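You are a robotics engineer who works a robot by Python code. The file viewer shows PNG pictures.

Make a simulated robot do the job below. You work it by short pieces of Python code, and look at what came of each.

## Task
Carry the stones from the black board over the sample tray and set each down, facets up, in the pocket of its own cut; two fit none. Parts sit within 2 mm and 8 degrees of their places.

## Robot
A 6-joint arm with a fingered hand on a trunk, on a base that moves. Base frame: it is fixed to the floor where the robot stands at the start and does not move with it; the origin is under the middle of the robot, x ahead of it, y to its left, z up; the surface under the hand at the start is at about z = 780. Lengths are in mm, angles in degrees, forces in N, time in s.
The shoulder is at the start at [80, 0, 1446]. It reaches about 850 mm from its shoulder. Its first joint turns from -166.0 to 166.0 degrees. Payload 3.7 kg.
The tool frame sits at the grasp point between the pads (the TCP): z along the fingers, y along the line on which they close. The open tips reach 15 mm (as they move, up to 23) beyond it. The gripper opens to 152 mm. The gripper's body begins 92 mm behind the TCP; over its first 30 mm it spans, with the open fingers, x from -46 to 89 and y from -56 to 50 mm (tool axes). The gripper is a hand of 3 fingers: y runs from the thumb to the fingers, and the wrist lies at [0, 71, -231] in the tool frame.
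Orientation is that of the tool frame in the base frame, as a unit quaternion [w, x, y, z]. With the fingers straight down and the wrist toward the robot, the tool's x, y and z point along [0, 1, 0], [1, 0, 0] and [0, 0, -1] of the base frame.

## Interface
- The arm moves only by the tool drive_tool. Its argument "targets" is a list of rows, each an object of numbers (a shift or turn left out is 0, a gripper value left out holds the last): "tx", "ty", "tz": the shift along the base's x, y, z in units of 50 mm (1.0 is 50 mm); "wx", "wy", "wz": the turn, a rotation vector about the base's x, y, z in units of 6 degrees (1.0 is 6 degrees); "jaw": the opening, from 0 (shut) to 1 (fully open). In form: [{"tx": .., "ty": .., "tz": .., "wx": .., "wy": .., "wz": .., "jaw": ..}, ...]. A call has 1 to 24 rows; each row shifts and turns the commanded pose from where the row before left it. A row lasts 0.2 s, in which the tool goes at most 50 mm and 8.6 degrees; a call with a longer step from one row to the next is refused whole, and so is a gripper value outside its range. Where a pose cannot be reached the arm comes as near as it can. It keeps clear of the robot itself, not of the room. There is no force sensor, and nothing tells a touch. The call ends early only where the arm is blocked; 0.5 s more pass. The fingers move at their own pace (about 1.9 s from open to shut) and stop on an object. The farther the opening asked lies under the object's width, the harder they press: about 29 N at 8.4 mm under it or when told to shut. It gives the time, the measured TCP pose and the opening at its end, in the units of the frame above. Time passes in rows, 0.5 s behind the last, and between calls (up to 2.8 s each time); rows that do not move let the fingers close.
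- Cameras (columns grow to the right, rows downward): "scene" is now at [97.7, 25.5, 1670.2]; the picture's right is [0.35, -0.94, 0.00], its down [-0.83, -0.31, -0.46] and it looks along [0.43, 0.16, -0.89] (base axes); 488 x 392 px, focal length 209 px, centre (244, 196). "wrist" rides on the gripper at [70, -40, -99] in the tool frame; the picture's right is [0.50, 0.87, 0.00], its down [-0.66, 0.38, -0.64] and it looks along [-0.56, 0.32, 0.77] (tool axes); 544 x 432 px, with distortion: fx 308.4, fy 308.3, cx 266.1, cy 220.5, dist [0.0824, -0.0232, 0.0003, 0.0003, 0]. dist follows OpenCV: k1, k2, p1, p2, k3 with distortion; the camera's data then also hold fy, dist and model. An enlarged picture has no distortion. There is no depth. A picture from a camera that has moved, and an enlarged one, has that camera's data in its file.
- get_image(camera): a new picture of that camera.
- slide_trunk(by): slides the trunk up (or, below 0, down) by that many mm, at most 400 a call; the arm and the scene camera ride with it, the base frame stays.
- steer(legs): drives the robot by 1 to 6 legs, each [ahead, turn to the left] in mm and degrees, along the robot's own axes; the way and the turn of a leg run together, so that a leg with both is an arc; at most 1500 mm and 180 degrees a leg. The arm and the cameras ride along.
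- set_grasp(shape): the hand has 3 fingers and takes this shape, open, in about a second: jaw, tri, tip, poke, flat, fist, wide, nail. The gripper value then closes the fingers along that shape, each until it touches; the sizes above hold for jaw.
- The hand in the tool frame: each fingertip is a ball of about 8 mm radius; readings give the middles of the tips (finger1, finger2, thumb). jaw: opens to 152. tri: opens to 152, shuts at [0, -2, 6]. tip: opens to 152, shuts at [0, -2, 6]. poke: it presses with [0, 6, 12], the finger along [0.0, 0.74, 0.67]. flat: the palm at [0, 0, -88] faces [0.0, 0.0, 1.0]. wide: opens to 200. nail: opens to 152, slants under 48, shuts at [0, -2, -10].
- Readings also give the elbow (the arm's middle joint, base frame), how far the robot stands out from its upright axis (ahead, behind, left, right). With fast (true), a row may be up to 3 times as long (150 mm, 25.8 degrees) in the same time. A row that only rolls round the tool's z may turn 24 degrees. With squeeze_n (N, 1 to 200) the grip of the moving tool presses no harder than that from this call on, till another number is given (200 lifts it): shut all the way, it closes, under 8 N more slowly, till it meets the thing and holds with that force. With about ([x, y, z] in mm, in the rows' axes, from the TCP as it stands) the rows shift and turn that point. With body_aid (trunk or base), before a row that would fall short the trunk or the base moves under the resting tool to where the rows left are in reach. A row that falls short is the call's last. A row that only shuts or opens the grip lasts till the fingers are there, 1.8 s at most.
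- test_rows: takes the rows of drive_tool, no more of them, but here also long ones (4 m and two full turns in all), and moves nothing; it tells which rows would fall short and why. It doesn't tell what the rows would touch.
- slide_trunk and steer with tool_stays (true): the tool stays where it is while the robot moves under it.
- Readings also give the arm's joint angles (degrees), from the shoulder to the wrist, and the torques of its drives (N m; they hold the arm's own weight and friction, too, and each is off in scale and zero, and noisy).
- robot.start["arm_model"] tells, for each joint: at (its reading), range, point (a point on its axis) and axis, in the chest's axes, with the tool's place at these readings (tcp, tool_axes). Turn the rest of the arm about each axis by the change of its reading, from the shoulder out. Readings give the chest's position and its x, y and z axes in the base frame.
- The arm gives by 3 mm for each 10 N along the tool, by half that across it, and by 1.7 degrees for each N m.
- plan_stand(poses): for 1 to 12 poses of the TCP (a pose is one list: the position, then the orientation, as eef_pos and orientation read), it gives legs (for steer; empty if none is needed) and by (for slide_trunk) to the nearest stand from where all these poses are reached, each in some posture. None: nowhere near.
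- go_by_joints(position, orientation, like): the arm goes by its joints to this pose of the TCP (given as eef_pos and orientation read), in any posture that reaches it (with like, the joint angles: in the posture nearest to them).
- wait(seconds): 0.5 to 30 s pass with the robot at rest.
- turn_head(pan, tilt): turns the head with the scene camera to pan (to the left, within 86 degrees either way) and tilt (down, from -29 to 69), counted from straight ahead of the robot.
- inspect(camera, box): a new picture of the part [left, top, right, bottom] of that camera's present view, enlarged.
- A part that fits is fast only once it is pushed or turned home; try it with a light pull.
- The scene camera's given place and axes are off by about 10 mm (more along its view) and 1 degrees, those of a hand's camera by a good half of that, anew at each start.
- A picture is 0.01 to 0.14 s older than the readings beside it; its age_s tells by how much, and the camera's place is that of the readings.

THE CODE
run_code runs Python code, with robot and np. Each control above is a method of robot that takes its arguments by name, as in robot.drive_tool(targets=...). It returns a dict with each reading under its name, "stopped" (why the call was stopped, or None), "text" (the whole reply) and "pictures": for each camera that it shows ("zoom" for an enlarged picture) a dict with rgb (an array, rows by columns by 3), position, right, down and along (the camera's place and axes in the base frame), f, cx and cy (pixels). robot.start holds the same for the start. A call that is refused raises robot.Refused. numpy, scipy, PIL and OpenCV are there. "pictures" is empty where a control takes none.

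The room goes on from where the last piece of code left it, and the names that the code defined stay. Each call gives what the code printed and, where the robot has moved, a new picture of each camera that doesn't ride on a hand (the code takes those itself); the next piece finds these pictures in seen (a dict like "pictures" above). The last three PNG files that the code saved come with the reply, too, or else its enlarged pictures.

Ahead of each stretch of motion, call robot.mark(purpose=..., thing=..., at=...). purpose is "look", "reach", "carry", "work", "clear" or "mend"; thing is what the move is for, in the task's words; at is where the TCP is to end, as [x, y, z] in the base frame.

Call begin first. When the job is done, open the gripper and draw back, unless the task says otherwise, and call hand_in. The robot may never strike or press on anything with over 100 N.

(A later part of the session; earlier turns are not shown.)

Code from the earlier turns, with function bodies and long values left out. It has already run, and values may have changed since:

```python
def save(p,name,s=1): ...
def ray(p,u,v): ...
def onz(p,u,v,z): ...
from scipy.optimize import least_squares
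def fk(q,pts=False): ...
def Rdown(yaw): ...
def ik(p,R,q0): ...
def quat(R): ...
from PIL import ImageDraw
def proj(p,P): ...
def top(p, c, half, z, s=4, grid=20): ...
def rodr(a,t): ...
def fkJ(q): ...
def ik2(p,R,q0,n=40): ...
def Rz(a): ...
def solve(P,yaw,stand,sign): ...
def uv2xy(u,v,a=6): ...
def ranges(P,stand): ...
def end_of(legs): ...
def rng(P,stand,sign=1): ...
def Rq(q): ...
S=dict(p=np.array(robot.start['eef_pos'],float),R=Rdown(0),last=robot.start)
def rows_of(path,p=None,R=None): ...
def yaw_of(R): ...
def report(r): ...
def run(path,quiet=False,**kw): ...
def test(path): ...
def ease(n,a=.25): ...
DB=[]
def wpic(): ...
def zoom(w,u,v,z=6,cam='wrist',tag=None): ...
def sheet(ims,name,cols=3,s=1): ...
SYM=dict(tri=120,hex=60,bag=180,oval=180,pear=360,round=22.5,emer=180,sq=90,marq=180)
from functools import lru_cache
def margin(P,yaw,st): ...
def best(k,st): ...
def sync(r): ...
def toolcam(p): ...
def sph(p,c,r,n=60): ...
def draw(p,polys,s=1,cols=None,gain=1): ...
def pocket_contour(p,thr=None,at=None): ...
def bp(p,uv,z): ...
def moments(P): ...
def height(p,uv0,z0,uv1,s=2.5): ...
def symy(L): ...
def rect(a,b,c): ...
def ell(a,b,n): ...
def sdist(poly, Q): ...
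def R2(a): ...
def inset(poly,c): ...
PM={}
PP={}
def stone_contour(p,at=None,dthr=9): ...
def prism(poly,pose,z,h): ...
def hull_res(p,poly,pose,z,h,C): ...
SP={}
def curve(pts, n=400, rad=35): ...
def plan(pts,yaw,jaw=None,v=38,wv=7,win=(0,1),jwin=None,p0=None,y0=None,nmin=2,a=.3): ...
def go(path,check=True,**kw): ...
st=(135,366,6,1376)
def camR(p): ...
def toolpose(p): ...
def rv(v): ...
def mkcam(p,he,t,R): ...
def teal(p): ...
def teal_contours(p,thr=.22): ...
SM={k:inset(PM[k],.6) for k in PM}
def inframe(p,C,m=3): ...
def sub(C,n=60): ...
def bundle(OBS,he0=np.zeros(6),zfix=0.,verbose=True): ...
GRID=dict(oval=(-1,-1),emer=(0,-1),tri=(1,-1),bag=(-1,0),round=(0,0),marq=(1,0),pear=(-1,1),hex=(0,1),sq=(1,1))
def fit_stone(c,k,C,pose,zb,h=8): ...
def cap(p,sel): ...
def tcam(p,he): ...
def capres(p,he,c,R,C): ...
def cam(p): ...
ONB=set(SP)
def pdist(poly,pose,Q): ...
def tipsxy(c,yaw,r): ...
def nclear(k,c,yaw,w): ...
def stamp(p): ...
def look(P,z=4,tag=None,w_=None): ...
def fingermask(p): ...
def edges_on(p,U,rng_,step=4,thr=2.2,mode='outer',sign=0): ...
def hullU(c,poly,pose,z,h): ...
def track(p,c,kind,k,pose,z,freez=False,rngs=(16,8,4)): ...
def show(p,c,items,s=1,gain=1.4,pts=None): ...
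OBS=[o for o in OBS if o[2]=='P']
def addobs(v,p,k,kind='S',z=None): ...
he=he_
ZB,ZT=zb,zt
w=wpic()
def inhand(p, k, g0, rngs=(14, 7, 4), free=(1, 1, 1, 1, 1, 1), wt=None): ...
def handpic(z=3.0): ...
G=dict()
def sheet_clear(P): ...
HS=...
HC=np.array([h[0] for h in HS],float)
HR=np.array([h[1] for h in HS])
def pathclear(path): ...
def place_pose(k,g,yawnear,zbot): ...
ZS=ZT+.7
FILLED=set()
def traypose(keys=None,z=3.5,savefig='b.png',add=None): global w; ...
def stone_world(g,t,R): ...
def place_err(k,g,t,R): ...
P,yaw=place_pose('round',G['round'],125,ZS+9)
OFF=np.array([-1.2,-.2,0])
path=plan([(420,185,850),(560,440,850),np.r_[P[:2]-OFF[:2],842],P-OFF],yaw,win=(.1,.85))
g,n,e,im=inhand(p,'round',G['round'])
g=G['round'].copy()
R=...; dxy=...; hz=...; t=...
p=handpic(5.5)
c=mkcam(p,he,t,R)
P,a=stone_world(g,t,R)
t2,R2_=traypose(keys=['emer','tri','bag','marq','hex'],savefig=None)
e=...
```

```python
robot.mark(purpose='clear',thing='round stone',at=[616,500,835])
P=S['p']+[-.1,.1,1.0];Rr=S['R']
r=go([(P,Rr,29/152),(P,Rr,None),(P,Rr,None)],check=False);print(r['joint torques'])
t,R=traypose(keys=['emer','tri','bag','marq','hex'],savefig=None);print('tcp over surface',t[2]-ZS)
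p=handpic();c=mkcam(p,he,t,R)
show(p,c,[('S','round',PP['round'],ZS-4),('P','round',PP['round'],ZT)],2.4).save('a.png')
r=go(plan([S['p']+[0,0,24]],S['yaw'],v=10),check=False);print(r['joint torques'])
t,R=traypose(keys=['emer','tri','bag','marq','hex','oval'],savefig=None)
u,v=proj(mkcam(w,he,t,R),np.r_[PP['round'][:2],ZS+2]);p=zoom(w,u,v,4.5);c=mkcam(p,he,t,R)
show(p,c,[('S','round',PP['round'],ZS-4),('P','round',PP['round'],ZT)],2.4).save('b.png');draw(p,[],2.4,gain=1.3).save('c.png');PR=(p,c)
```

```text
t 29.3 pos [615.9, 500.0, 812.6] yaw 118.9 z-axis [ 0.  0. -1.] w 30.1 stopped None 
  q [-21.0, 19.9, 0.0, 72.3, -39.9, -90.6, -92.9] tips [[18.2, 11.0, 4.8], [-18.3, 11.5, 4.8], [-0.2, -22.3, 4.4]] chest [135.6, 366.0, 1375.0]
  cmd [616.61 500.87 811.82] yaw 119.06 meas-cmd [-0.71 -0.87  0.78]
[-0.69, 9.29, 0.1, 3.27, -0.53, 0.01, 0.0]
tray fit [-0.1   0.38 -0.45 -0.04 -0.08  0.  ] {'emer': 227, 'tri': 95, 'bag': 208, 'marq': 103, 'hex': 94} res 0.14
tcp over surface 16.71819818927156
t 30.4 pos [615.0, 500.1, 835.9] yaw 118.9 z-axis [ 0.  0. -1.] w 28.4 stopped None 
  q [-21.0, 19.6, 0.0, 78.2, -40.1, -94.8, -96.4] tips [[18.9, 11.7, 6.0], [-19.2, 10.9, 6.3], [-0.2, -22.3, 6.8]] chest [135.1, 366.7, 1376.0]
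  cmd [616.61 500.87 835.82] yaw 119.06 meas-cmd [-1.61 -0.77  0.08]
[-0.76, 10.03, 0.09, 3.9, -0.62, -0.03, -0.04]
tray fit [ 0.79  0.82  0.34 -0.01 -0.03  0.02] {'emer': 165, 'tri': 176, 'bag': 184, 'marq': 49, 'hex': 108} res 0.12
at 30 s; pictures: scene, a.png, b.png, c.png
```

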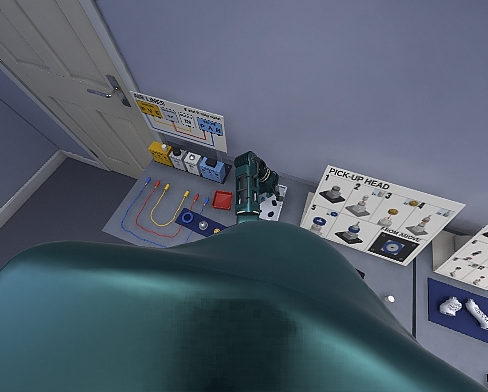

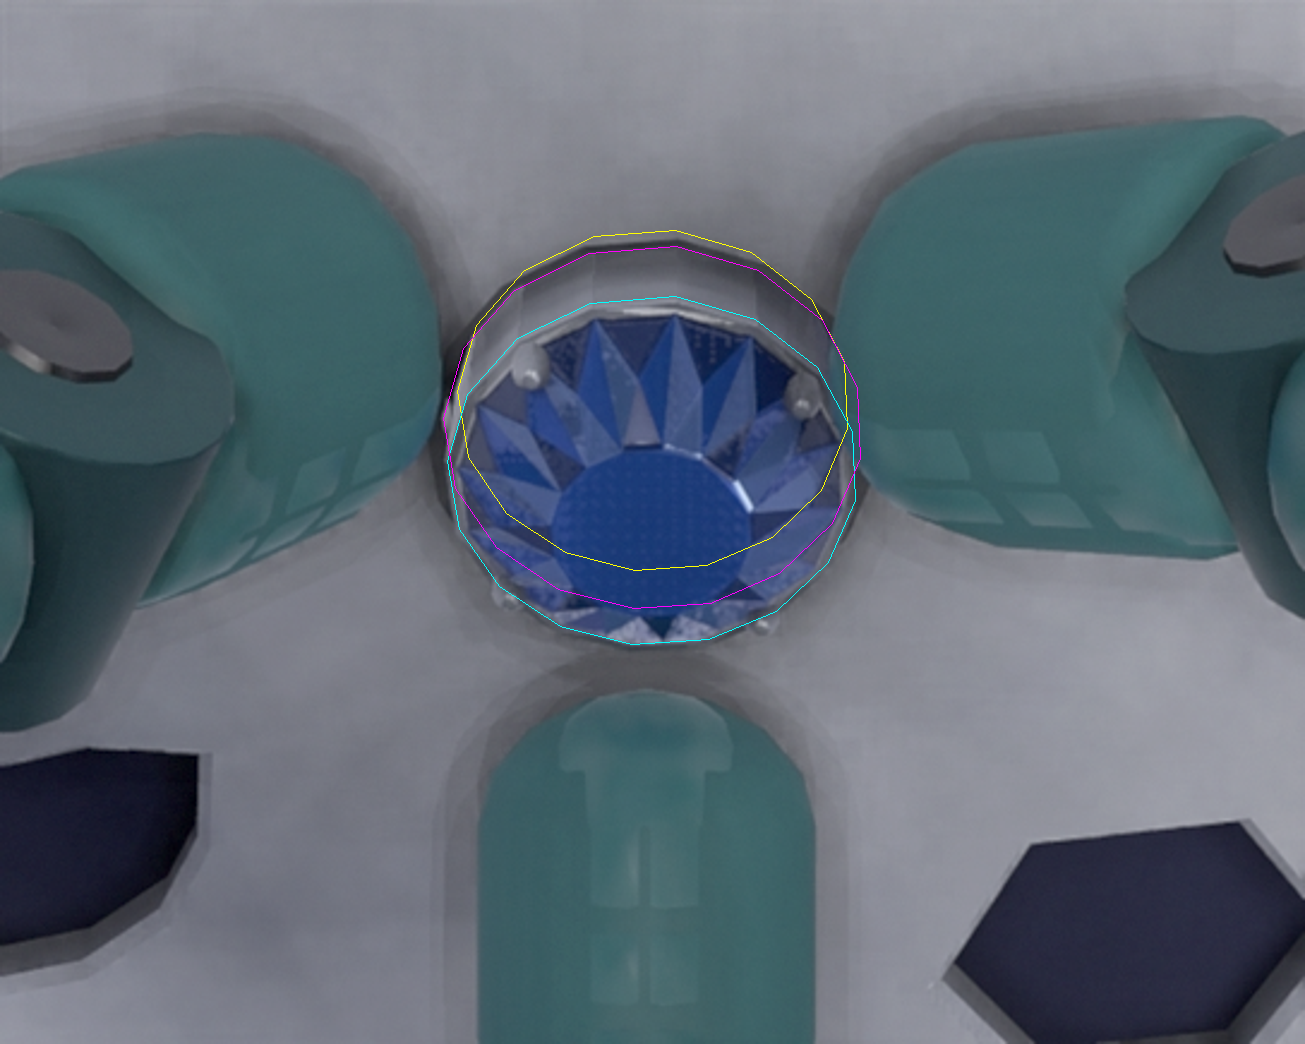

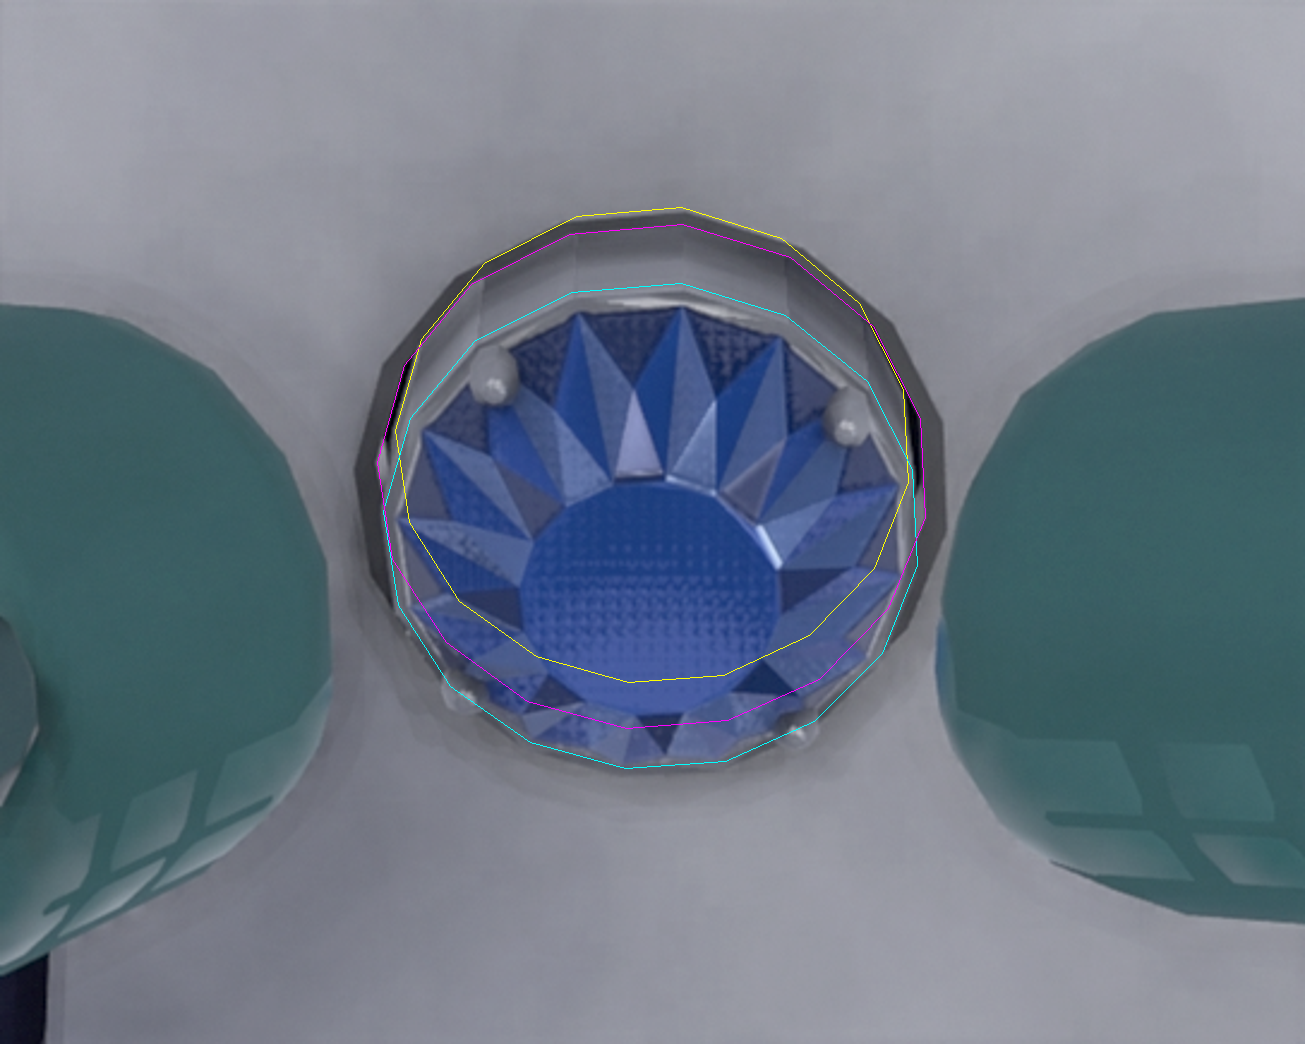

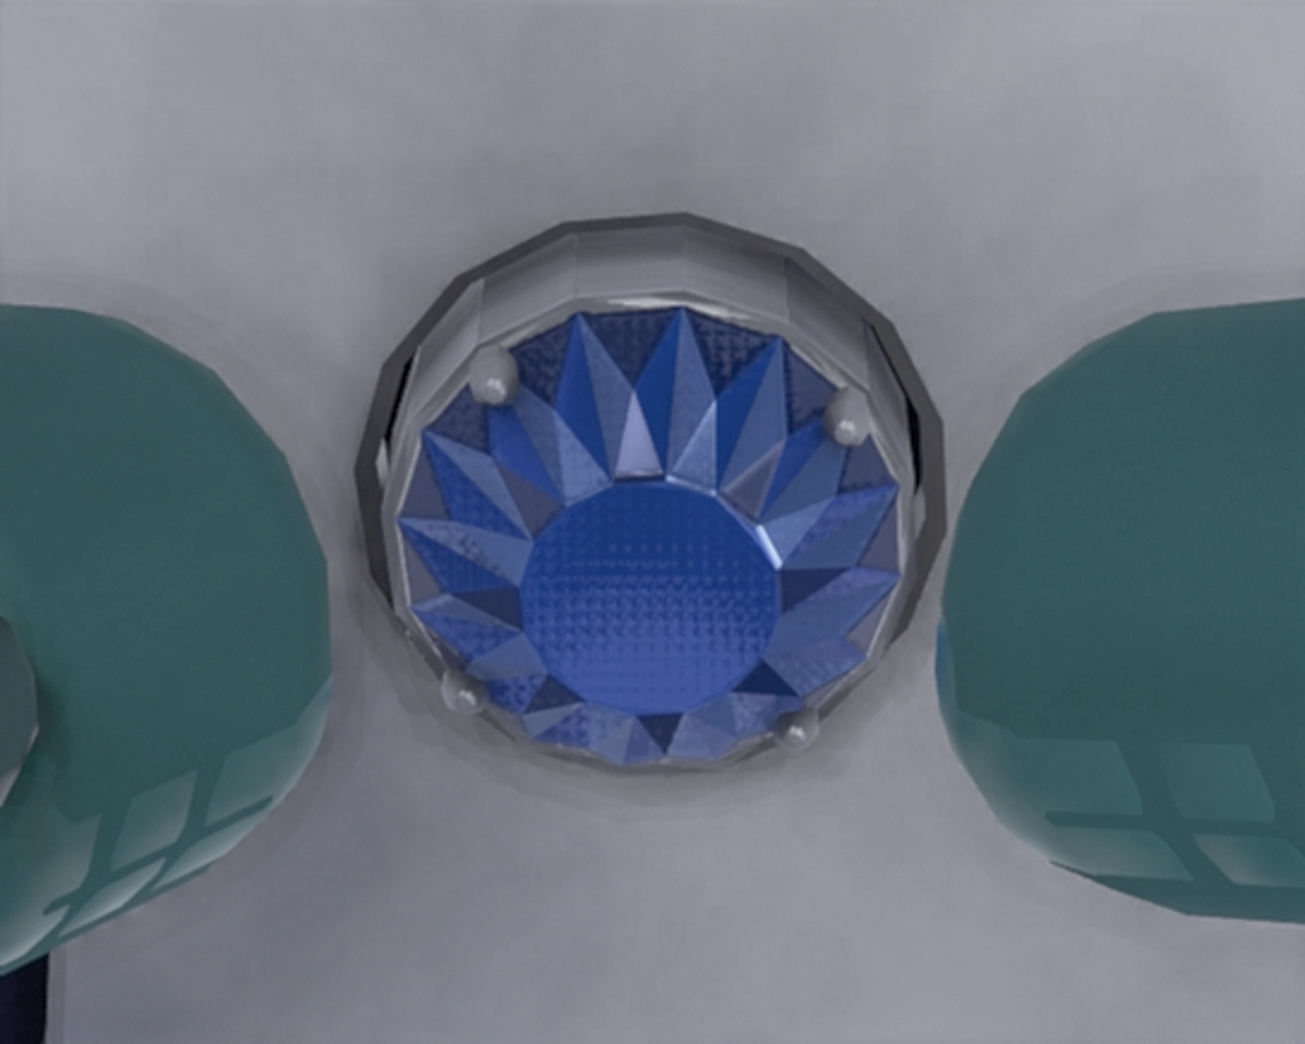

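```python
FILLED.add('round');ONB.discard('round')
pH=[p for p in DB if p['tag']=='hand'][0]  # lifted, holding the round stone
def capsule_res(p,ang,x,C):
    q=tcam(p,he);d=np.outer((C[:,0]-q['cx'])/q['f'],q['right'])+np.outer((C[:,1]-q['cy'])/q['f'],q['down'])+q['along'];d/=np.linalg.norm(d,axis=1)[:,None]
    er=np.array([np.cos(np.radians(ang)),np.sin(np.radians(ang)),0]);el=np.array([-er[1],er[0],0])
    c0=er*x[0]+el*x[4]+[0,0,x[1]];ax=er*np.sin(np.radians(x[2]))+[0,0,-np.cos(np.radians(x[2]))]
    Pts=c0+np.linspace(0,16,33)[:,None]*ax
    return np.linalg.norm(np.cross((Pts-q['position'])[None],d[:,None]),axis=2).min(1)-x[3],c0,ax
C=np.vstack(teal_contours(pH))*2.4
sel={30:C[(C[:,0]>770)&(C[:,0]<1130)&(C[:,1]<600)],270:C[(C[:,0]<520)&(((C[:,0]>110)&(C[:,1]<330))|((C[:,0]>250)&(C[:,1]<640)&(C[:,1]>480+(440-C[:,0])*.5))|((C[:,0]>400)&(C[:,1]<520)))],150:C[(C[:,0]>460)&(C[:,0]<830)&(C[:,1]>690)&(C[:,1]<990)]}
polys=[];pts=[]
for ang,Cc in sel.items():
    Cc=Cc/2.4
    for Rfix in (10.6,11.0):
        s=least_squares(lambda x:np.r_[capsule_res(pH,ang,x,Cc)[0],(x[3]-Rfix)*30,x[4]*3],[21,5,30,11,0],loss='soft_l1',f_scale=.3);print(ang,s.x.round(2),np.median(abs(s.fun)).round(2))
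    _,c0,ax=capsule_res(pH,ang,s.x,Cc);polys+=[sph(tcam(pH,he),c0+ax*l,s.x[3]) for l in(0,12)];pts.append(Cc)
q=tcam(pH,he)
for ang,uv,sg in[(30,(1226,252),-1),(270,(143,363),1)]:
    er=np.array([np.cos(np.radians(ang)),np.sin(np.radians(ang)),0]);el=np.array([-er[1],er[0],0])*sg;d=ray(q,uv[0]/2.4,uv[1]/2.4)
    for o in(10,11.5):
        P=q['position']+d*(o-q['position']@el)/(d@el);print('joint',ang,o,round(P@er,1),round(P[2],1))
im=draw(pH,polys,2.4,gain=1.6);d=ImageDraw.Draw(im)
for u,v in np.vstack(pts)*2.4:d.ellipse([u-1,v-1,u+1,v+1],fill=(255,0,0))
im.save('a.png')
p=handpic();draw(p,[],2.4,gain=1.4).save('b.png')
for k in GRID:
    if k=='round':continue
    out={}
    for zt_ in(1330,1376,1410,1445):
        ok=[y for y in range(10,215,5) if all(solve([*PP[k][:2],z],y,(135.3,366.3,6.1,zt_),1)[1]<1 for z in(811,838)) and y-np.degrees(np.arctan2(PP[k][1]-375,PP[k][0]-215))<180]
        out[zt_]=(ok[0],ok[-1],len(ok)==(ok[-1]-ok[0])//5+1) if ok else None
    print(k,out)
```

```text
30 [19.21  8.43 51.87 10.6  -0.77] 0.2
30 [19.13 10.07 51.97 10.9   0.27] 0.23
270 [21.76  4.36 31.93 10.6   1.12] 0.2
270 [21.63  6.09 31.86 10.92 -0.06] 0.23
150 [18.83  5.56 63.5  10.6   0.76] 0.05
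150 [22.24  9.49 63.45 11.    0.8 ] 0.05
joint 30 10 34.6 -8.1
joint 30 11.5 34.6 -10.8
joint 270 10 30.9 -15.1
joint 270 11.5 31.0 -17.5
oval {1330: (100, 180, True), 1376: (85, 180, True), 1410: (75, 180, True), 1445: (50, 185, True)}
emer {1330: (90, 180, True), 1376: (75, 180, True), 1410: (40, 180, True), 1445: (70, 180, True)}
tri {1330: (70, 180, True), 1376: (75, 180, True), 1410: (95, 180, True), 1445: (120, 180, True)}
bag {1330: (105, 190, True), 1376: (95, 190, True), 1410: (80, 190, True), 1445: (55, 190, True)}
marq {1330: (75, 185, True), 1376: (85, 190, True), 1410: (105, 190, True), 1445: (130, 190, True)}
pear {1330: (115, 200, True), 1376: (100, 200, True), 1410: (85, 200, True), 1445: (10, 200, True)}
hex {1330: (100, 195, True), 1376: (80, 195, True), 1410: (75, 195, True), 1445: (105, 195, True)}
sq {1330: (75, 195, True), 1376: (100, 195, True), 1410: (120, 195, True), 1445: (145, 195, True)}
at 30 s; pictures: a.png, b.png
```

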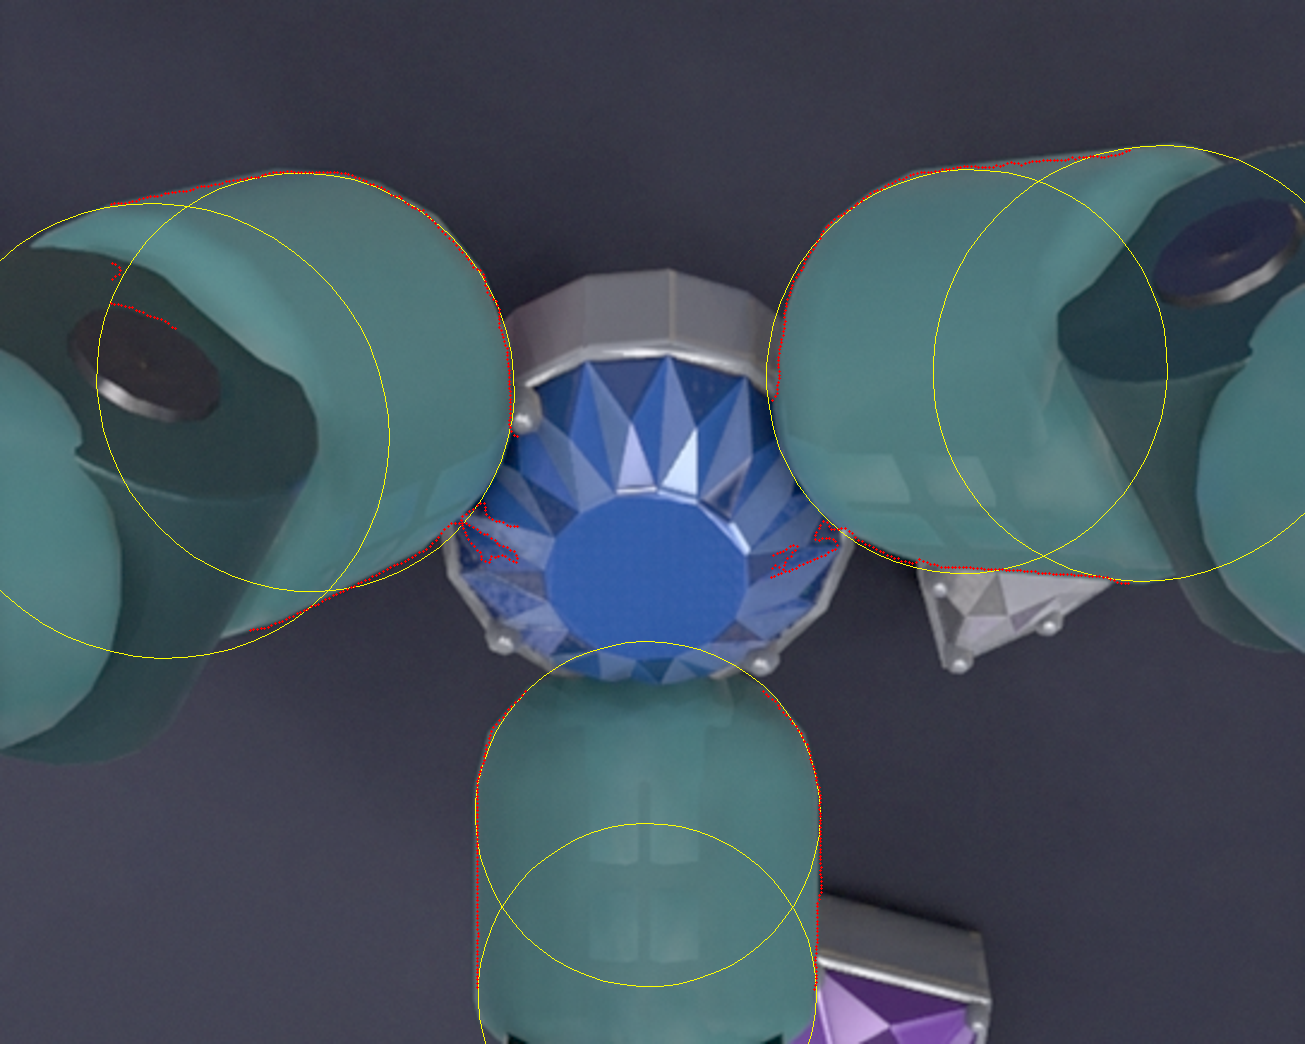

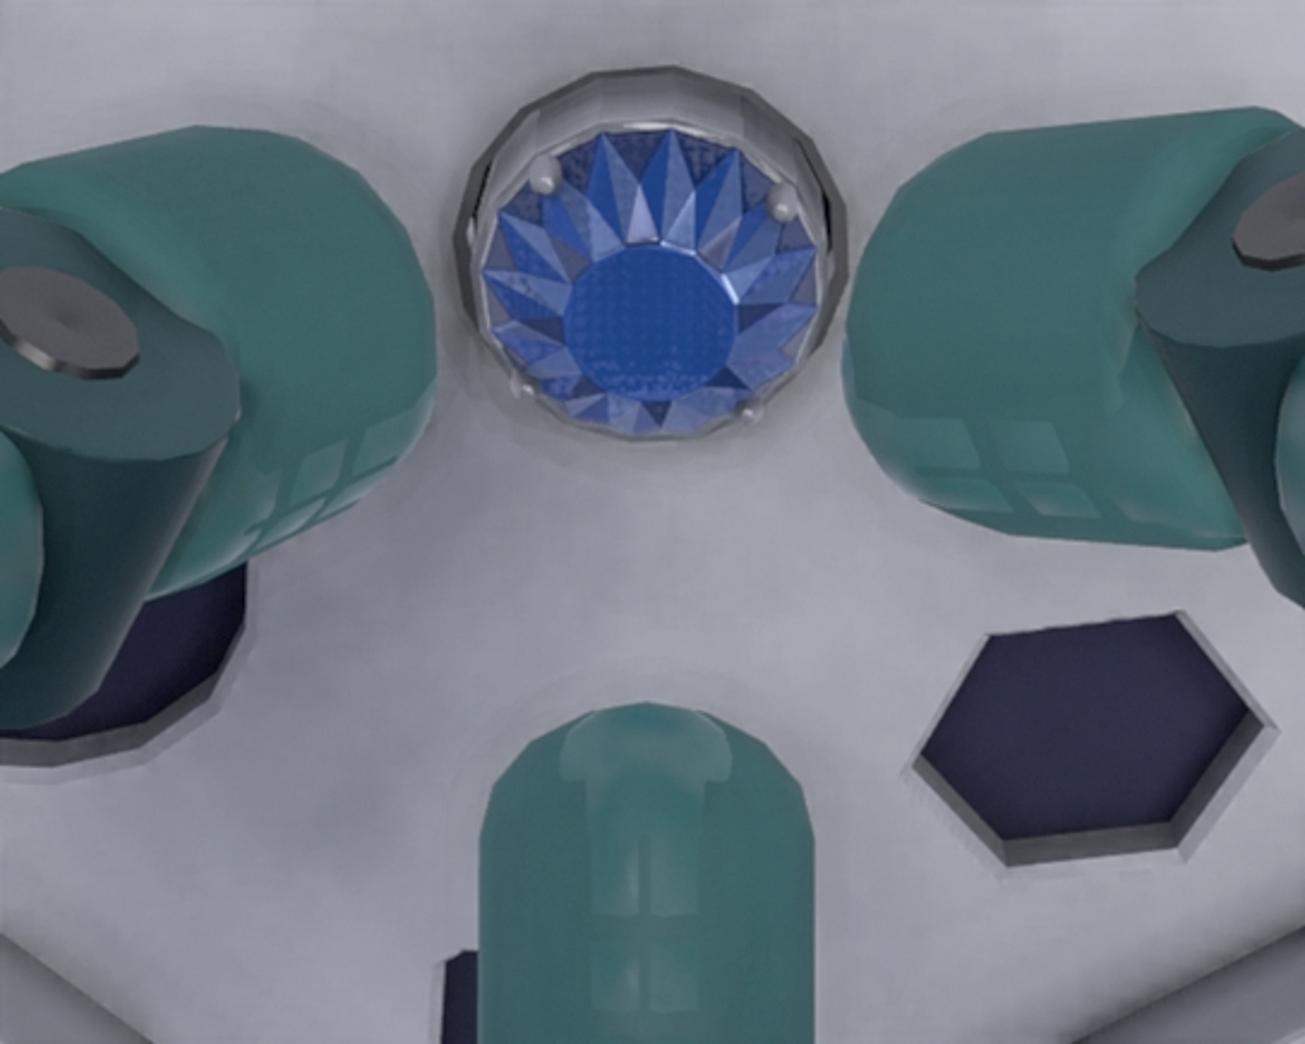

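```python
from scipy.optimize import minimize,linprog
FA=np.array([60,-60,180.]);LEAN=np.array([50,50,32.]);DR=np.array([-.7,-.7,1.5]);D0=8.3
def grasp(k,rel):
    # hand centre c and radius r in the stone's frame for tool yaw rel
    a=np.radians(rel+FA);E=np.stack([np.cos(a),np.sin(a)],1);z3=np.zeros(3)
    s=least_squares(lambda x:np.r_[pdist(SM[k],z3,x[:2]+(x[2]+DR)[:,None]*E)-D0,x[:2]*.01],[0,0,20])
    T=s.x[:2]+(s.x[2]+DR)[:,None]*E
    N=np.stack([(pdist(SM[k],z3,T+d)-pdist(SM[k],z3,T-d))/.6 for d in([.3,0],[0,.3])],1);N/=np.linalg.norm(N,axis=1)[:,None]
    Cp=T-D0*N;Tn=np.stack([-N[:,1],N[:,0]],1)
    cr=lambda P,F:P[:,0]*F[:,1]-P[:,1]*F[:,0]
    A=np.vstack([np.hstack([N.T,Tn.T]),np.r_[cr(Cp,N),cr(Cp,Tn)]])
    mu=9
    for m in np.arange(0,1.3,.05):
        Aub=np.vstack([np.hstack([-m*np.eye(3),np.eye(3)]),np.hstack([-m*np.eye(3),-np.eye(3)])])
        if linprog(np.zeros(6),A_ub=Aub,b_ub=np.full(6,1e-3),A_eq=A,b_eq=np.zeros(3),bounds=[(.5,1.3)]*3+[(None,None)]*3).status==0: mu=m;break
    skew=np.degrees(np.arccos(np.clip((N*E).sum(1),-1,1)))
    return dict(c=s.x[:2],r=s.x[2],T=T,mu=mu,skew=skew,res=abs(s.fun[:3]).max())
def rimlift(k,T,yaw,extra=0.):
    # lift over the touching height that the finger backs need to clear the rim; T tips in base frame
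    c=PP['round'][:2];need=0;gap=99
    for i in range(3):
        a=np.radians(yaw+FA[i]);e=np.array([np.cos(a),np.sin(a)]);l=np.linspace(0,25,51)
        P=T[i]+e*extra+l[:,None]*np.sin(np.radians(LEAN[i]))*e;Z=11.3+l*np.cos(np.radians(LEAN[i]))
        for wn in 7.9+90*np.arange(4):
            d=84.3-(P-c)@R2(wn)[:,0]
            m=d<10.9
            if m.any(): need=max(need,(11.5+np.sqrt(10.9**2-np.maximum(d[m],0)**2)-Z[m]).max())
    return need
@lru_cache(None)
def feas(x,y,yaw,zt_,zs): 
    az=np.degrees(np.arctan2(y-375,x-215));rel=(yaw-az+180)%360-180
    return all(solve([x,y,z],yaw,(135.3,366.3,6.1,zt_),1 if rel>0 else -1)[1]<1 for z in zs)
TAB={}
for k in GRID:
    if k=='round':continue
    print('==',k,'stone',SP[k].round(1),'pocket',PP[k].round(1))
    for dy in range(0,360,5):
        yaw=PP[k][2]+dy;yaw=(yaw+160)%360-160
        if not 5<yaw<200: continue
        gq=grasp(k,dy);Tw=gq['T']@R2(PP[k][2]).T+PP[k][:2];cw=R2(PP[k][2])@gq['c']+PP[k][:2]
        l0,l1=rimlift(k,Tw,yaw,.5),rimlift(k,Tw,yaw,3)
        if l0>4.5: continue
        tz=[z for z in(1340,1376,1410,1445,1470) if feas(round(cw[0]),round(cw[1]),round(yaw),z,(812,834))]
        picks=[]
        for j in range(int(360/SYM[k])):
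            y0=(SP[k][2]+dy+j*SYM[k]+180)%360-180;c0=R2(SP[k][2]+j*SYM[k])@gq['c']+SP[k][:2]
            tp=[z for z in(1340,1376,1410,1445,1470) if feas(round(c0[0]),round(c0[1]),round(y0),z,(802,825))]
            if tp and y0>-60: picks.append((round(y0),tp[0],tp[-1]))
        if tz and picks: print(' yaw %3.0f lift %.1f/%.1f mu %.2f skew %s r %.1f c %s'%(yaw,l0,l1,gq['mu'],gq['skew'].round().astype(int),gq['r'],gq['c'].round(1)),'trunk',tz[0],tz[-1],'picks',picks)
```

```text
.4/5.5 mu 0.70 skew [10  3 50] r 18.0 c [ 6.7 -2.2] trunk 1340 1470 picks [(81, 1340, 1470)]
 yaw 143 lift 3.3/5.4 mu 0.80 skew [15 14 45] r 17.4 c [ 7.1 -1.4] trunk 1340 1470 picks [(86, 1340, 1470)]
 yaw 148 lift 3.1/5.2 mu 0.60 skew [20 10 40] r 17.0 c [ 7.2 -0.6] trunk 1340 1470 picks [(91, 1340, 1470)]
 yaw 153 lift 2.9/5.0 mu 0.40 skew [25  5 35] r 16.8 c [7.3 0.2] trunk 1340 1470 picks [(96, 1340, 1470)]
 yaw 158 lift 2.7/4.8 mu 0.20 skew [30  0 30] r 16.6 c [7.3 1. ] trunk 1340 1470 picks [(101, 1340, 1470)]
 yaw 163 lift 2.3/4.4 mu 0.30 skew [35  5 25] r 16.7 c [7.4 1.7] trunk 1340 1470 picks [(106, 1340, 1470)]
 yaw 168 lift 1.9/4.0 mu 0.50 skew [40 10 20] r 16.8 c [7.4 2.4] trunk 1340 1470 picks [(111, 1340, 1470)]
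 yaw 173 lift 1.4/3.5 mu 0.60 skew [45  3 15] r 17.1 c [7.3 3.2] trunk 1340 1470 picks [(116, 1470, 1470)]
 yaw 183 lift 0.1/2.2 mu 0.35 skew [55 20  5] r 18.1 c [4.5 4.8] trunk 1340 1470 picks [(126, 1340, 1470)]
 yaw 188 lift 0.0/1.0 mu 0.00 skew [49 49  0] r 18.8 c [0.  5.6] trunk 1340 1470 picks [(131, 1340, 1470)]
 yaw 193 lift 0.1/2.2 mu 0.35 skew [20 55  5] r 18.1 c [-4.5  4.8] trunk 1445 1470 picks [(136, 1340, 1470)]
 yaw  43 lift 0.0/2.4 mu 0.40 skew [ 5 25 35] r 16.8 c [ 7.3 -0.2] trunk 1445 1445 picks [(-14, 1470, 1470), (166, 1340, 1470)]
 yaw  48 lift 0.0/1.9 mu 0.60 skew [10 20 40] r 17.0 c [7.2 0.6] trunk 1445 1470 picks [(-9, 1445, 1470), (171, 1340, 1470)]
 yaw  53 lift 0.0/1.3 mu 0.80 skew [14 15 45] r 17.4 c [7.1 1.4] trunk 1445 1470 picks [(-4, 1445, 1470), (176, 1340, 1470)]
 yaw  58 lift 0.0/0.5 mu 0.70 skew [ 3 10 50] r 18.0 c [6.7 2.2] trunk 1445 1470 picks [(1, 1445, 1470)]
 yaw  63 lift 0.0/0.0 mu 0.50 skew [13  5 55] r 18.7 c [5.2 3.2] trunk 1445 1470 picks [(6, 1410, 1470)]
 yaw  68 lift 0.0/0.0 mu 0.20 skew [28  0 48] r 19.5 c [2.3 4.1] trunk 1445 1470 picks [(11, 1410, 1470)]
 yaw  73 lift 0.0/2.1 mu 0.20 skew [50  5 25] r 19.5 c [-0.5  4. ] trunk 1445 1470 picks [(16, 1376, 1470)]
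 yaw  78 lift 0.8/2.9 mu 0.35 skew [50 10 12] r 18.8 c [-2.9  3.1] trunk 1410 1470 picks [(21, 1376, 1470)]
 yaw  83 lift 1.4/3.5 mu 0.55 skew [45 15  3] r 18.3 c [-3.9  2.3] trunk 1410 1470 picks [(26, 1340, 1470)]
 yaw  88 lift 1.9/4.0 mu 0.55 skew [40 20 10] r 18.0 c [-4.   1.5] trunk 1410 1470 picks [(31, 1340, 1470)]
 yaw  93 lift 2.3/4.4 mu 0.35 skew [35 25  5] r 17.8 c [-4.   0.7] trunk 1376 1470 picks [(36, 1340, 1470)]
== marq stone [420.8 280.    9. ] pocket [671.5 507.8   7.8]
 yaw  98 lift 2.7/4.8 mu 0.00 skew [32 32  0] r 17.8 c [-0.   3.4] trunk 1340 1376 picks [(99, 1340, 1470)]
 yaw 103 lift 0.0/2.1 mu 0.10 skew [23 32  5] r 17.7 c [-1.5  3.2] trunk 1340 1410 picks [(104, 1340, 1470)]
 yaw 108 lift 0.0/0.0 mu 0.05 skew [28 27 10] r 17.6 c [-2.7  3. ] trunk 1340 1410 picks [(109, 1340, 1470)]
 yaw 113 lift 0.0/0.0 mu 0.25 skew [33 22 15] r 17.8 c [-3.9  2.7] trunk 1340 1410 picks [(114, 1340, 1470)]
 yaw 118 lift 0.0/0.0 mu 0.25 skew [31 27 20] r 18.0 c [-5.2  2.4] trunk 1340 1410 picks [(119, 1340, 1470)]
 yaw 123 lift 0.0/0.0 mu 0.20 skew [18 35 25] r 17.9 c [-6.4  1.7] trunk 1340 1445 picks [(124, 1340, 1470)]
 yaw 128 lift 0.0/0.0 mu 0.25 skew [ 7 30 30] r 17.9 c [-6.9  1. ] trunk 1340 1445 picks [(129, 1340, 1470)]
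 yaw 133 lift 0.0/0.0 mu 0.25 skew [ 4 25 32] r 18.0 c [-6.8  0.2] trunk 1340 1445 picks [(134, 1340, 1470)]
 yaw 138 lift 0.0/0.0 mu 0.10 skew [15 20 23] r 18.1 c [-6.3 -0.5] trunk 1340 1445 picks [(139, 1340, 1470)]
 yaw 143 lift 0.0/0.0 mu 0.10 skew [25 15 22] r 18.0 c [-5.5 -0.9] trunk 1340 1470 picks [(144, 1340, 1470)]
 yaw 148 lift 0.0/0.0 mu 0.05 skew [28 10 27] r 18.0 c [-4.2 -1.2] trunk 1340 1470 picks [(149, 1340, 1470)]
 yaw 158 lift 0.1/4.1 mu 0.15 skew [18  0 27] r 18.2 c [-1.6 -1.7] trunk 1340 1470 picks [(159, 1410, 1470)]
 yaw 163 lift 3.6/7.2 mu 0.05 skew [25  5 23] r 18.3 c [-0.7 -1.7] trunk 1340 1470 picks [(164, 1340, 1470)]
== pear stone [391.  174.3  30.5] pocket [553.3 548.5  52.9]
 yaw  63 lift 4.3/6.4 mu 0.20 skew [ 1 14  3] r 19.0 c [-1.  -0.3] trunk 1445 1445 picks [(41, 1340, 1470)]
 yaw  68 lift 3.5/5.6 mu 0.15 skew [ 3 19  6] r 19.1 c [-0.7 -0.5] trunk 1445 1445 picks [(46, 1340, 1470)]
 yaw  73 lift 2.6/4.7 mu 0.05 skew [ 3 19 15] r 19.2 c [-0.1 -0.8] trunk 1445 1445 picks [(51, 1340, 1470)]
 yaw  78 lift 1.6/3.7 mu 0.10 skew [ 2 16 10] r 19.2 c [ 0.5 -0.9] trunk 1445 1470 picks [(56, 1340, 1470)]
 yaw  83 lift 0.2/2.3 mu 0.25 skew [ 7 21  5] r 19.3 c [ 1. -1.] trunk 1410 1470 picks [(61, 1340, 1470)]
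 yaw  88 lift 0.0/1.2 mu 0.35 skew [12 26  7] r 19.6 c [ 1.5 -1. ] trunk 1410 1470 picks [(66, 1340, 1470)]
 yaw  93 lift 0.2/2.3 mu 0.20 skew [17 31 19] r 19.9 c [ 2.5 -1. ] trunk 1410 1470 picks [(71, 1340, 1470)]
 yaw  98 lift 0.8/2.9 mu 0.25 skew [22 29 22] r 20.0 c [ 4.  -0.7] trunk 1376 1470 picks [(76, 1340, 1470)]
 yaw 103 lift 1.7/3.8 mu 0.30 skew [27 16 17] r 20.2 c [ 5.  -0.3] trunk 1376 1470 picks [(81, 1340, 1470)]
 yaw 108 lift 4.0/6.1 mu 0.30 skew [32  5 12] r 20.4 c [5.2 0.3] trunk 1340 1470 picks [(86, 1340, 1470)]
 yaw 178 lift 4.0/6.1 mu 0.05 skew [ 5 12  9] r 18.6 c [-3.3  1. ] trunk 1340 1470 picks [(156, 1340, 1470)]
 yaw 183 lift 2.9/5.0 mu 0.15 skew [10 13 14] r 18.7 c [-3.5  0.6] trunk 1340 1470 picks [(161, 1340, 1470)]
 yaw 188 lift 1.8/3.9 mu 0.20 skew [ 3  8 19] r 18.8 c [-3.5  0.1] trunk 1340 1470 picks [(166, 1340, 1470)]
 yaw 193 lift 0.7/2.8 mu 0.25 skew [ 6  3 24] r 19.0 c [-3.1 -0.2] trunk 1340 1470 picks [(171, 1340, 1470)]
 yaw 198 lift 0.0/1.7 mu 0.20 skew [10  2 20] r 19.2 c [-2.4 -0.5] trunk 1340 1470 picks [(176, 1340, 1470)]
== hex stone [403.8  98.  -10.9] pocket [608.3 555.6  38. ]
 yaw  78 lift 3.6/5.7 mu 0.30 skew [10 10 10] r 20.3 c [1.3 0.7] trunk 1376 1410 picks [(29, 1340, 1470), (89, 1340, 1470), (149, 1340, 1470), (-31, 1470, 1470)]
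 yaw  83 lift 2.1/4.2 mu 0.50 skew [15 15 15] r 20.7 c [1.2 0.7] trunk 1376 1410 picks [(34, 1340, 1470), (94, 1340, 1470), (154, 1340, 1470), (-26, 1470, 1470)]
 yaw  88 lift 0.3/2.4 mu 0.45 skew [20 10 14] r 21.2 c [1.1 0.8] trunk 1376 1410 picks [(39, 1340, 1470), (99, 1340, 1470), (159, 1340, 1470), (-21, 1470, 1470)]
 yaw  93 lift 0.0/0.1 mu 0.25 skew [17  1  7] r 21.6 c [1. 1.] trunk 1376 1410 picks [(44, 1340, 1470), (104, 1340, 1470), (164, 1340, 1470), (-16, 1445, 1470)]
 yaw  98 lift 0.0/0.0 mu 0.00 skew [8 8 0] r 21.7 c [0.7 1.2] trunk 1340 1410 picks [(49, 1340, 1470), (109, 1340, 1470), (169, 1340, 1470), (-11, 1445, 1470)]
 yaw 103 lift 0.0/0.2 mu 0.25 skew [ 1 17  7] r 21.6 c [0.4 1.3] trunk 1340 1445 picks [(54, 1340, 1470), (114, 1340, 1470), (174, 1340, 1470), (-6, 1445, 1470)]
 yaw 108 lift 0.5/2.6 mu 0.45 skew [10 20 14] r 21.2 c [0.1 1.4] trunk 1340 1445 picks [(59, 1340, 1470), (119, 1410, 1470), (179, 1340, 1470), (-1, 1445, 1470)]
 yaw 113 lift 2.2/4.3 mu 0.50 skew [15 15 15] r 20.7 c [0.  1.4] trunk 1340 1445 picks [(64, 1340, 1470), (-56, 1470, 1470), (4, 1410, 1470)]
 yaw 118 lift 3.6/5.7 mu 0.30 skew [10 10 10] r 20.3 c [-0.   1.4] trunk 1340 1445 picks [(69, 1340, 1470), (129, 1445, 1470), (-51, 1470, 1470), (9, 1410, 1470)]
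 yaw 193 lift 3.4/5.5 mu 0.15 skew [5 5 5] r 20.0 c [-1.3  0.7] trunk 1340 1470 picks [(144, 1340, 1470), (-36, 1470, 1470), (24, 1376, 1470), (84, 1340, 1470)]
 yaw 198 lift 2.2/4.3 mu 0.30 skew [10 10 10] r 20.3 c [-1.3  0.7] trunk 1340 1470 picks [(149, 1340, 1470), (-31, 1470, 1470), (29, 1340, 1470), (89, 1340, 1470)]
== sq stone [ 4.851e+02  2.132e+02 -2.000e-01] pocket [663.7 563.3  52.9]
 yaw 103 lift 3.1/5.2 mu 0.15 skew [20 10  3] r 20.4 c [-0.6  0.3] trunk 1340 1376 picks [(50, 1376, 1470), (140, 1340, 1470), (-40, 1470, 1470)]
 yaw 108 lift 1.1/3.2 mu 0.20 skew [22  5  1] r 20.6 c [-1.   0.8] trunk 1340 1376 picks [(55, 1340, 1470), (-35, 1470, 1470)]
 yaw 113 lift 0.7/2.8 mu 0.10 skew [14  0  6] r 20.7 c [-1.2  1.1] trunk 1340 1376 picks [(60, 1340, 1470), (-30, 1470, 1470)]
 yaw 118 lift 2.9/5.0 mu 0.05 skew [ 9  5 14] r 20.8 c [-1.2  1.5] trunk 1340 1410 picks [(65, 1340, 1470), (155, 1340, 1470), (-25, 1470, 1470)]
at 30 s; pictures: none, as the robot has not moved
```

```python
def table(k,lim=3.0,lo=5,hi=200):
    print('==',k,'stone',SP[k].round(1),'pocket',PP[k].round(1))
    for yaw in np.arange(-200,400,5)+PP[k][2]%5:
        if not lo<yaw<hi: continue
        dy=yaw-PP[k][2]
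        gq=grasp(k,dy);Tw=gq['T']@R2(PP[k][2]).T+PP[k][:2];cw=R2(PP[k][2])@gq['c']+PP[k][:2]
        l0,l1=rimlift(k,Tw,yaw,.5),rimlift(k,Tw,yaw,3)
        if l0>lim: continue
        tz=[z for z in(1340,1376,1410,1445,1470) if feas(round(cw[0]),round(cw[1]),round(yaw),z,(812,834))]
        picks=[]
        for j in range(int(360/SYM[k])):
            y0=(SP[k][2]+dy+j*SYM[k]+60)%360-60;c0=R2(SP[k][2]+j*SYM[k])@gq['c']+SP[k][:2]
            tp=[z for z in(1340,1376,1410,1445,1470) if feas(round(c0[0]),round(c0[1]),round(y0),z,(802,825))]
            if tp and y0<180: picks.append((round(y0),tp[0]))
        if tz: print('%3.0f L%.1f/%.1f mu%.2f sk%s r%.1f c%s'%(yaw,l0,l1,gq['mu'],gq['skew'].round().astype(int),gq['r'],gq['c'].round(1)),tz[0],tz[-1],picks)
for k in('oval','emer','tri','bag'): table(k)
```

```text
== oval stone [483.3  97.7 -27.6] pocket [568.2 437.  -22.1]
 33 L2.0/6.0 mu0.05 sk[17  4 13] r20.3 c[3.7 0.5] 1470 1470 [(27, 1376)]
 38 L0.0/3.7 mu0.10 sk[22  7 20] r20.3 c[3.6 1. ] 1445 1470 [(32, 1340)]
 43 L0.0/1.4 mu0.10 sk[20 11 17] r20.2 c[3.2 1.7] 1445 1470 [(37, 1340)]
 48 L0.0/0.0 mu0.05 sk[15  6 12] r20.2 c[2.9 2.1] 1445 1470 [(42, 1340)]
 53 L0.0/0.5 mu0.05 sk[20 11  7] r20.2 c[2.5 2.5] 1445 1470 [(47, 1340)]
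 58 L0.0/2.6 mu0.05 sk[25 22  2] r20.2 c[1.7 2.8] 1445 1470 [(52, 1340)]
 63 L0.0/4.0 mu0.05 sk[21 18  3] r20.3 c[0.7 3. ] 1445 1470 [(57, 1340)]
 68 L1.6/5.6 mu0.00 sk[13 13  0] r20.3 c[-0.  3.] 1445 1470 [(62, 1340)]
 73 L2.8/6.6 mu0.05 sk[18 21  3] r20.3 c[-0.7  3. ] 1410 1470 [(67, 1340)]
168 L1.5/3.6 mu0.05 sk[12 15  6] r20.5 c[0.6 0.6] 1340 1470 [(162, 1340)]
173 L0.0/1.9 mu0.10 sk[ 7 20  5] r20.6 c[0.3 1. ] 1340 1470 [(167, 1340), (-13, 1445)]
178 L1.1/3.2 mu0.05 sk[ 2 14 16] r20.6 c[-0.2  1.3] 1340 1470 [(172, 1340), (-8, 1445)]
183 L2.3/4.4 mu0.10 sk[ 3  8 18] r20.5 c[-0.9  1.2] 1340 1470 [(177, 1340), (-3, 1410)]
== emer stone [376.8 251.6  26.7] pocket [623.6 444.7  37.9]
 18 L0.6/2.7 mu0.20 sk[ 5 10 12] r20.6 c[0.3 1.8] 1410 1410 []
 23 L0.0/1.2 mu0.15 sk[ 5 15  2] r20.8 c[0.1 1.6] 1410 1410 [(12, 1470)]
 28 L0.0/0.0 mu0.05 sk[ 9 20  9] r20.9 c[0.3 1.2] 1410 1410 [(17, 1470)]
 33 L0.0/0.0 mu0.10 sk[12 24  5] r20.9 c[0.6 0.6] 1410 1410 [(22, 1445)]
 38 L0.0/0.0 mu0.00 sk[17 17  0] r21.0 c[0.7 0. ] 1410 1410 [(27, 1445)]
 43 L0.0/0.0 mu0.10 sk[24 12  5] r20.9 c[ 0.6 -0.6] 1410 1410 [(32, 1445)]
 48 L0.0/1.7 mu0.05 sk[20  9  9] r20.9 c[ 0.3 -1.2] 1410 1410 [(37, 1410)]
 53 L2.6/6.2 mu0.15 sk[15  5  2] r20.8 c[ 0.1 -1.6] 1410 1410 [(42, 1410)]
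118 L2.7/6.6 mu0.15 sk[15 21 10] r20.3 c[1.3 3.7] 1340 1470 [(107, 1340)]
123 L1.5/5.5 mu0.15 sk[10 20  5] r20.1 c[0.6 3.8] 1340 1470 [(112, 1340)]
128 L0.1/4.1 mu0.00 sk[15 15  0] r20.1 c[0.  3.8] 1340 1470 [(117, 1340)]
133 L0.0/2.5 mu0.15 sk[20 10  5] r20.1 c[-0.6  3.8] 1340 1470 [(122, 1340)]
138 L0.0/0.8 mu0.15 sk[21 15 10] r20.3 c[-1.3  3.7] 1340 1470 [(127, 1340)]
143 L0.0/0.0 mu0.05 sk[10 24 15] r20.4 c[-2.   3.3] 1340 1470 [(132, 1340)]
148 L0.0/0.0 mu0.25 sk[ 2 31 20] r20.3 c[-2.4  2.7] 1340 1470 [(137, 1340)]
153 L0.0/0.0 mu0.30 sk[ 5 35 25] r20.2 c[-2.4  1.8] 1340 1470 []
158 L0.0/0.0 mu0.20 sk[ 0 30 30] r20.1 c[-2.3  1. ] 1340 1470 [(147, 1340)]
163 L0.0/0.0 mu0.20 sk[ 5 25 27] r20.2 c[-2.3  0.1] 1340 1470 [(152, 1340)]
168 L0.4/2.5 mu0.15 sk[10 20 22] r20.3 c[-2.4 -0.7] 1340 1470 [(157, 1340)]
== tri stone [432.2  60.6  47.1] pocket [679.1 452.3   7.9]
118 L1.8/5.8 mu0.35 sk[10 10 10] r17.0 c[-0.7  1.3] 1340 1445 [(157, 1340), (37, 1340)]
123 L0.2/4.2 mu0.20 sk[5 5 5] r16.8 c[-0.7  1.3] 1340 1445 [(162, 1340), (42, 1340)]
128 L0.0/2.5 mu0.00 sk[0 0 0] r16.7 c[-0.7  1.3] 1340 1445 [(167, 1340), (47, 1340)]
133 L0.0/0.5 mu0.20 sk[5 5 5] r16.8 c[-0.7  1.3] 1340 1445 [(172, 1340), (52, 1340)]
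138 L0.0/0.0 mu0.35 sk[10 10 10] r17.0 c[-0.7  1.3] 1340 1470 [(177, 1340), (57, 1340)]
143 L0.0/0.0 mu0.55 sk[15 15 15] r17.3 c[-0.7  1.2] 1340 1470 [(62, 1340)]
148 L0.0/0.6 mu0.75 sk[20 20 20] r17.8 c[-0.7  1.2] 1340 1470 [(67, 1340)]
153 L0.3/4.3 mu0.95 sk[25 25 25] r18.5 c[-0.7  1.2] 1340 1470 [(72, 1340)]
== bag stone [361.  110.3  40.6] pocket [560.5 492.5  97.9]
 43 L0.0/2.4 mu0.40 sk[ 5 25 35] r16.8 c[ 7.3 -0.2] 1445 1445 [(-14, 1470), (166, 1340)]
 48 L0.0/1.9 mu0.60 sk[10 20 40] r17.0 c[7.2 0.6] 1445 1470 [(-9, 1445), (171, 1340)]
 53 L0.0/1.3 mu0.80 sk[14 15 45] r17.4 c[7.1 1.4] 1445 1470 [(-4, 1445), (176, 1340)]
 58 L0.0/0.5 mu0.70 sk[ 3 10 50] r18.0 c[6.7 2.2] 1445 1470 [(1, 1445)]
 63 L0.0/0.0 mu0.50 sk[13  5 55] r18.7 c[5.2 3.2] 1445 1470 [(6, 1410)]
 68 L0.0/0.0 mu0.20 sk[28  0 48] r19.5 c[2.3 4.1] 1445 1470 [(11, 1410)]
 73 L0.0/2.1 mu0.20 sk[50  5 25] r19.5 c[-0.5  4. ] 1445 1470 [(16, 1376)]
 78 L0.8/2.9 mu0.35 sk[50 10 12] r18.8 c[-2.9  3.1] 1410 1470 [(21, 1376)]
 83 L1.4/3.5 mu0.55 sk[45 15  3] r18.3 c[-3.9  2.3] 1410 1470 [(26, 1340)]
 88 L1.9/4.0 mu0.55 sk[40 20 10] r18.0 c[-4.   1.5] 1410 1470 [(31, 1340)]
 93 L2.3/4.4 mu0.35 sk[35 25  5] r17.8 c[-4.   0.7] 1376 1470 [(36, 1340)]
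 98 L2.7/4.8 mu0.20 sk[30 30  0] r17.7 c[-4. -0.] 1376 1470 [(41, 1340)]
103 L2.9/5.0 mu0.35 sk[25 35  5] r17.8 c[-4.  -0.7] 1340 1470 [(46, 1340)]
153 L2.9/5.0 mu0.40 sk[25  5 35] r16.8 c[7.3 0.2] 1340 1470 [(96, 1340)]
158 L2.7/4.8 mu0.20 sk[30  0 30] r16.6 c[7.3 1. ] 1340 1470 [(101, 1340)]
163 L2.3/4.4 mu0.30 sk[35  5 25] r16.7 c[7.4 1.7] 1340 1470 [(106, 1340)]
168 L1.9/4.0 mu0.50 sk[40 10 20] r16.8 c[7.4 2.4] 1340 1470 [(111, 1340)]
173 L1.4/3.5 mu0.60 sk[45  3 15] r17.1 c[7.3 3.2] 1340 1470 [(116, 1470)]
178 L0.8/2.9 mu0.45 sk[50  9 10] r17.5 c[6.4 4. ] 1340 1470 []
183 L0.1/2.2 mu0.35 sk[55 20  5] r18.1 c[4.5 4.8] 1340 1470 [(126, 1340)]
188 L0.0/1.0 mu0.00 sk[49 49  0] r18.8 c[0.  5.6] 1340 1470 [(131, 1340)]
193 L0.1/2.2 mu0.35 sk[20 55  5] r18.1 c[-4.5  4.8] 1445 1470 [(136, 1340)]
at 30 s; pictures: none, as the robot has not moved
```

```python
ZBS=785.2 # board height as judged from the stones' size
OFF=np.array([-1.3,-.3,-.5])
J={}
def to_stone(k,yplace,ypick,name,gap=7.,via=None,jw=None):
    global w
    dy=yplace-PP[k][2];gq=grasp(k,dy)
    a=SP[k][2]+SYM[k]*np.round((ypick-dy-SP[k][2])/SYM[k]);SP[k][2]=a;yaw=a+dy
    c=R2(a)@gq['c']+SP[k][:2];wo=2*gq['r']-14.9+gap
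    J.clear();J.update(k=k,dy=dy,gq=gq,yplace=yplace,name=name,wo=wo)
    print('pick yaw %.1f centre %s opening %.1f'%(yaw,c.round(1),wo),'neighbours',nclear(k,c,yaw,wo-2.7))
    H=np.r_[c,824]-OFF;p0=S['p']
    pts=via if via is not None else [np.r_[p0[:2],846],(545,415,856) if p0[1]>470 else (520,370,856),np.r_[H[:2]+[4,22],850]]
    path=plan(list(pts)+[H],yaw,jaw=wo/152,win=(.12,.92),jwin=.12,v=42);print(len(path),pathclear(path))
    robot.mark(purpose='reach',thing=name,at=[float(c[0]),float(c[1]),801.])
    r=go(path)
    if r is not None: see_stone()
def see_stone():
    global w
    k=J['k'];w=stamp(wpic());save(w,'a.png',1.6)
    p=look(np.r_[SP[k][:2],ZB+5],3.0,k);c=cam(p);t,R=toolpose(p)
    x,C,e=track(p,c,'S',k,SP[k],ZBS,False,(24,12,6,4));x,C,e=track(p,c,'S',k,x,ZBS,True,(4,))
    show(p,c,[('S',k,x,x[3])],2,pts=C).save('b.png')
    cc=R2(x[2])@J['gq']['c']+x[:2];J['d']=np.r_[cc-t[:2],(x[3]*.6+ZBS*.4)+16.0-t[2]];J['dyaw']=(x[2]+J['dy']-yaw_of(R)+180)%360-180;J['x']=x
    print('stone',x.round(2),'moved',(x[:3]-SP[k]).round(1),len(C),round(e,2),'step',J['d'].round(2),'turn %.2f'%J['dyaw'])
to_stone('tri',131,50,'triangle stone')
```

```text
pick yaw 50.3 centre [433.2  61.7] opening 25.6 neighbours {'hex': np.float64(3.6), 'oval': np.float64(27.3)}
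16 sheet 49 wall 92
t 34.1 pos [433.4, 61.6, 823.4] yaw 50.4 z-axis [ 0.003  0.001 -1.   ] w 23.4 stopped None 
  q [50.6, 11.9, 0.0, 87.0, -39.7, -93.7, -99.2] tips [[18.9, 9.9, 6.0], [-18.3, 11.9, 5.5], [-0.1, -21.1, 6.8]] chest [135.0, 366.4, 1376.0]
  cmd [434.46  61.97 824.5 ] yaw 50.25 meas-cmd [-1.06 -0.37 -1.1 ]
stone [430.89  60.83 -72.64 785.32] moved [-1.3  0.2  0.2] 106 0.06 step [ -1.41   0.75 -22.22] turn 0.18
at 34 s; pictures: scene, a.png, b.png
```

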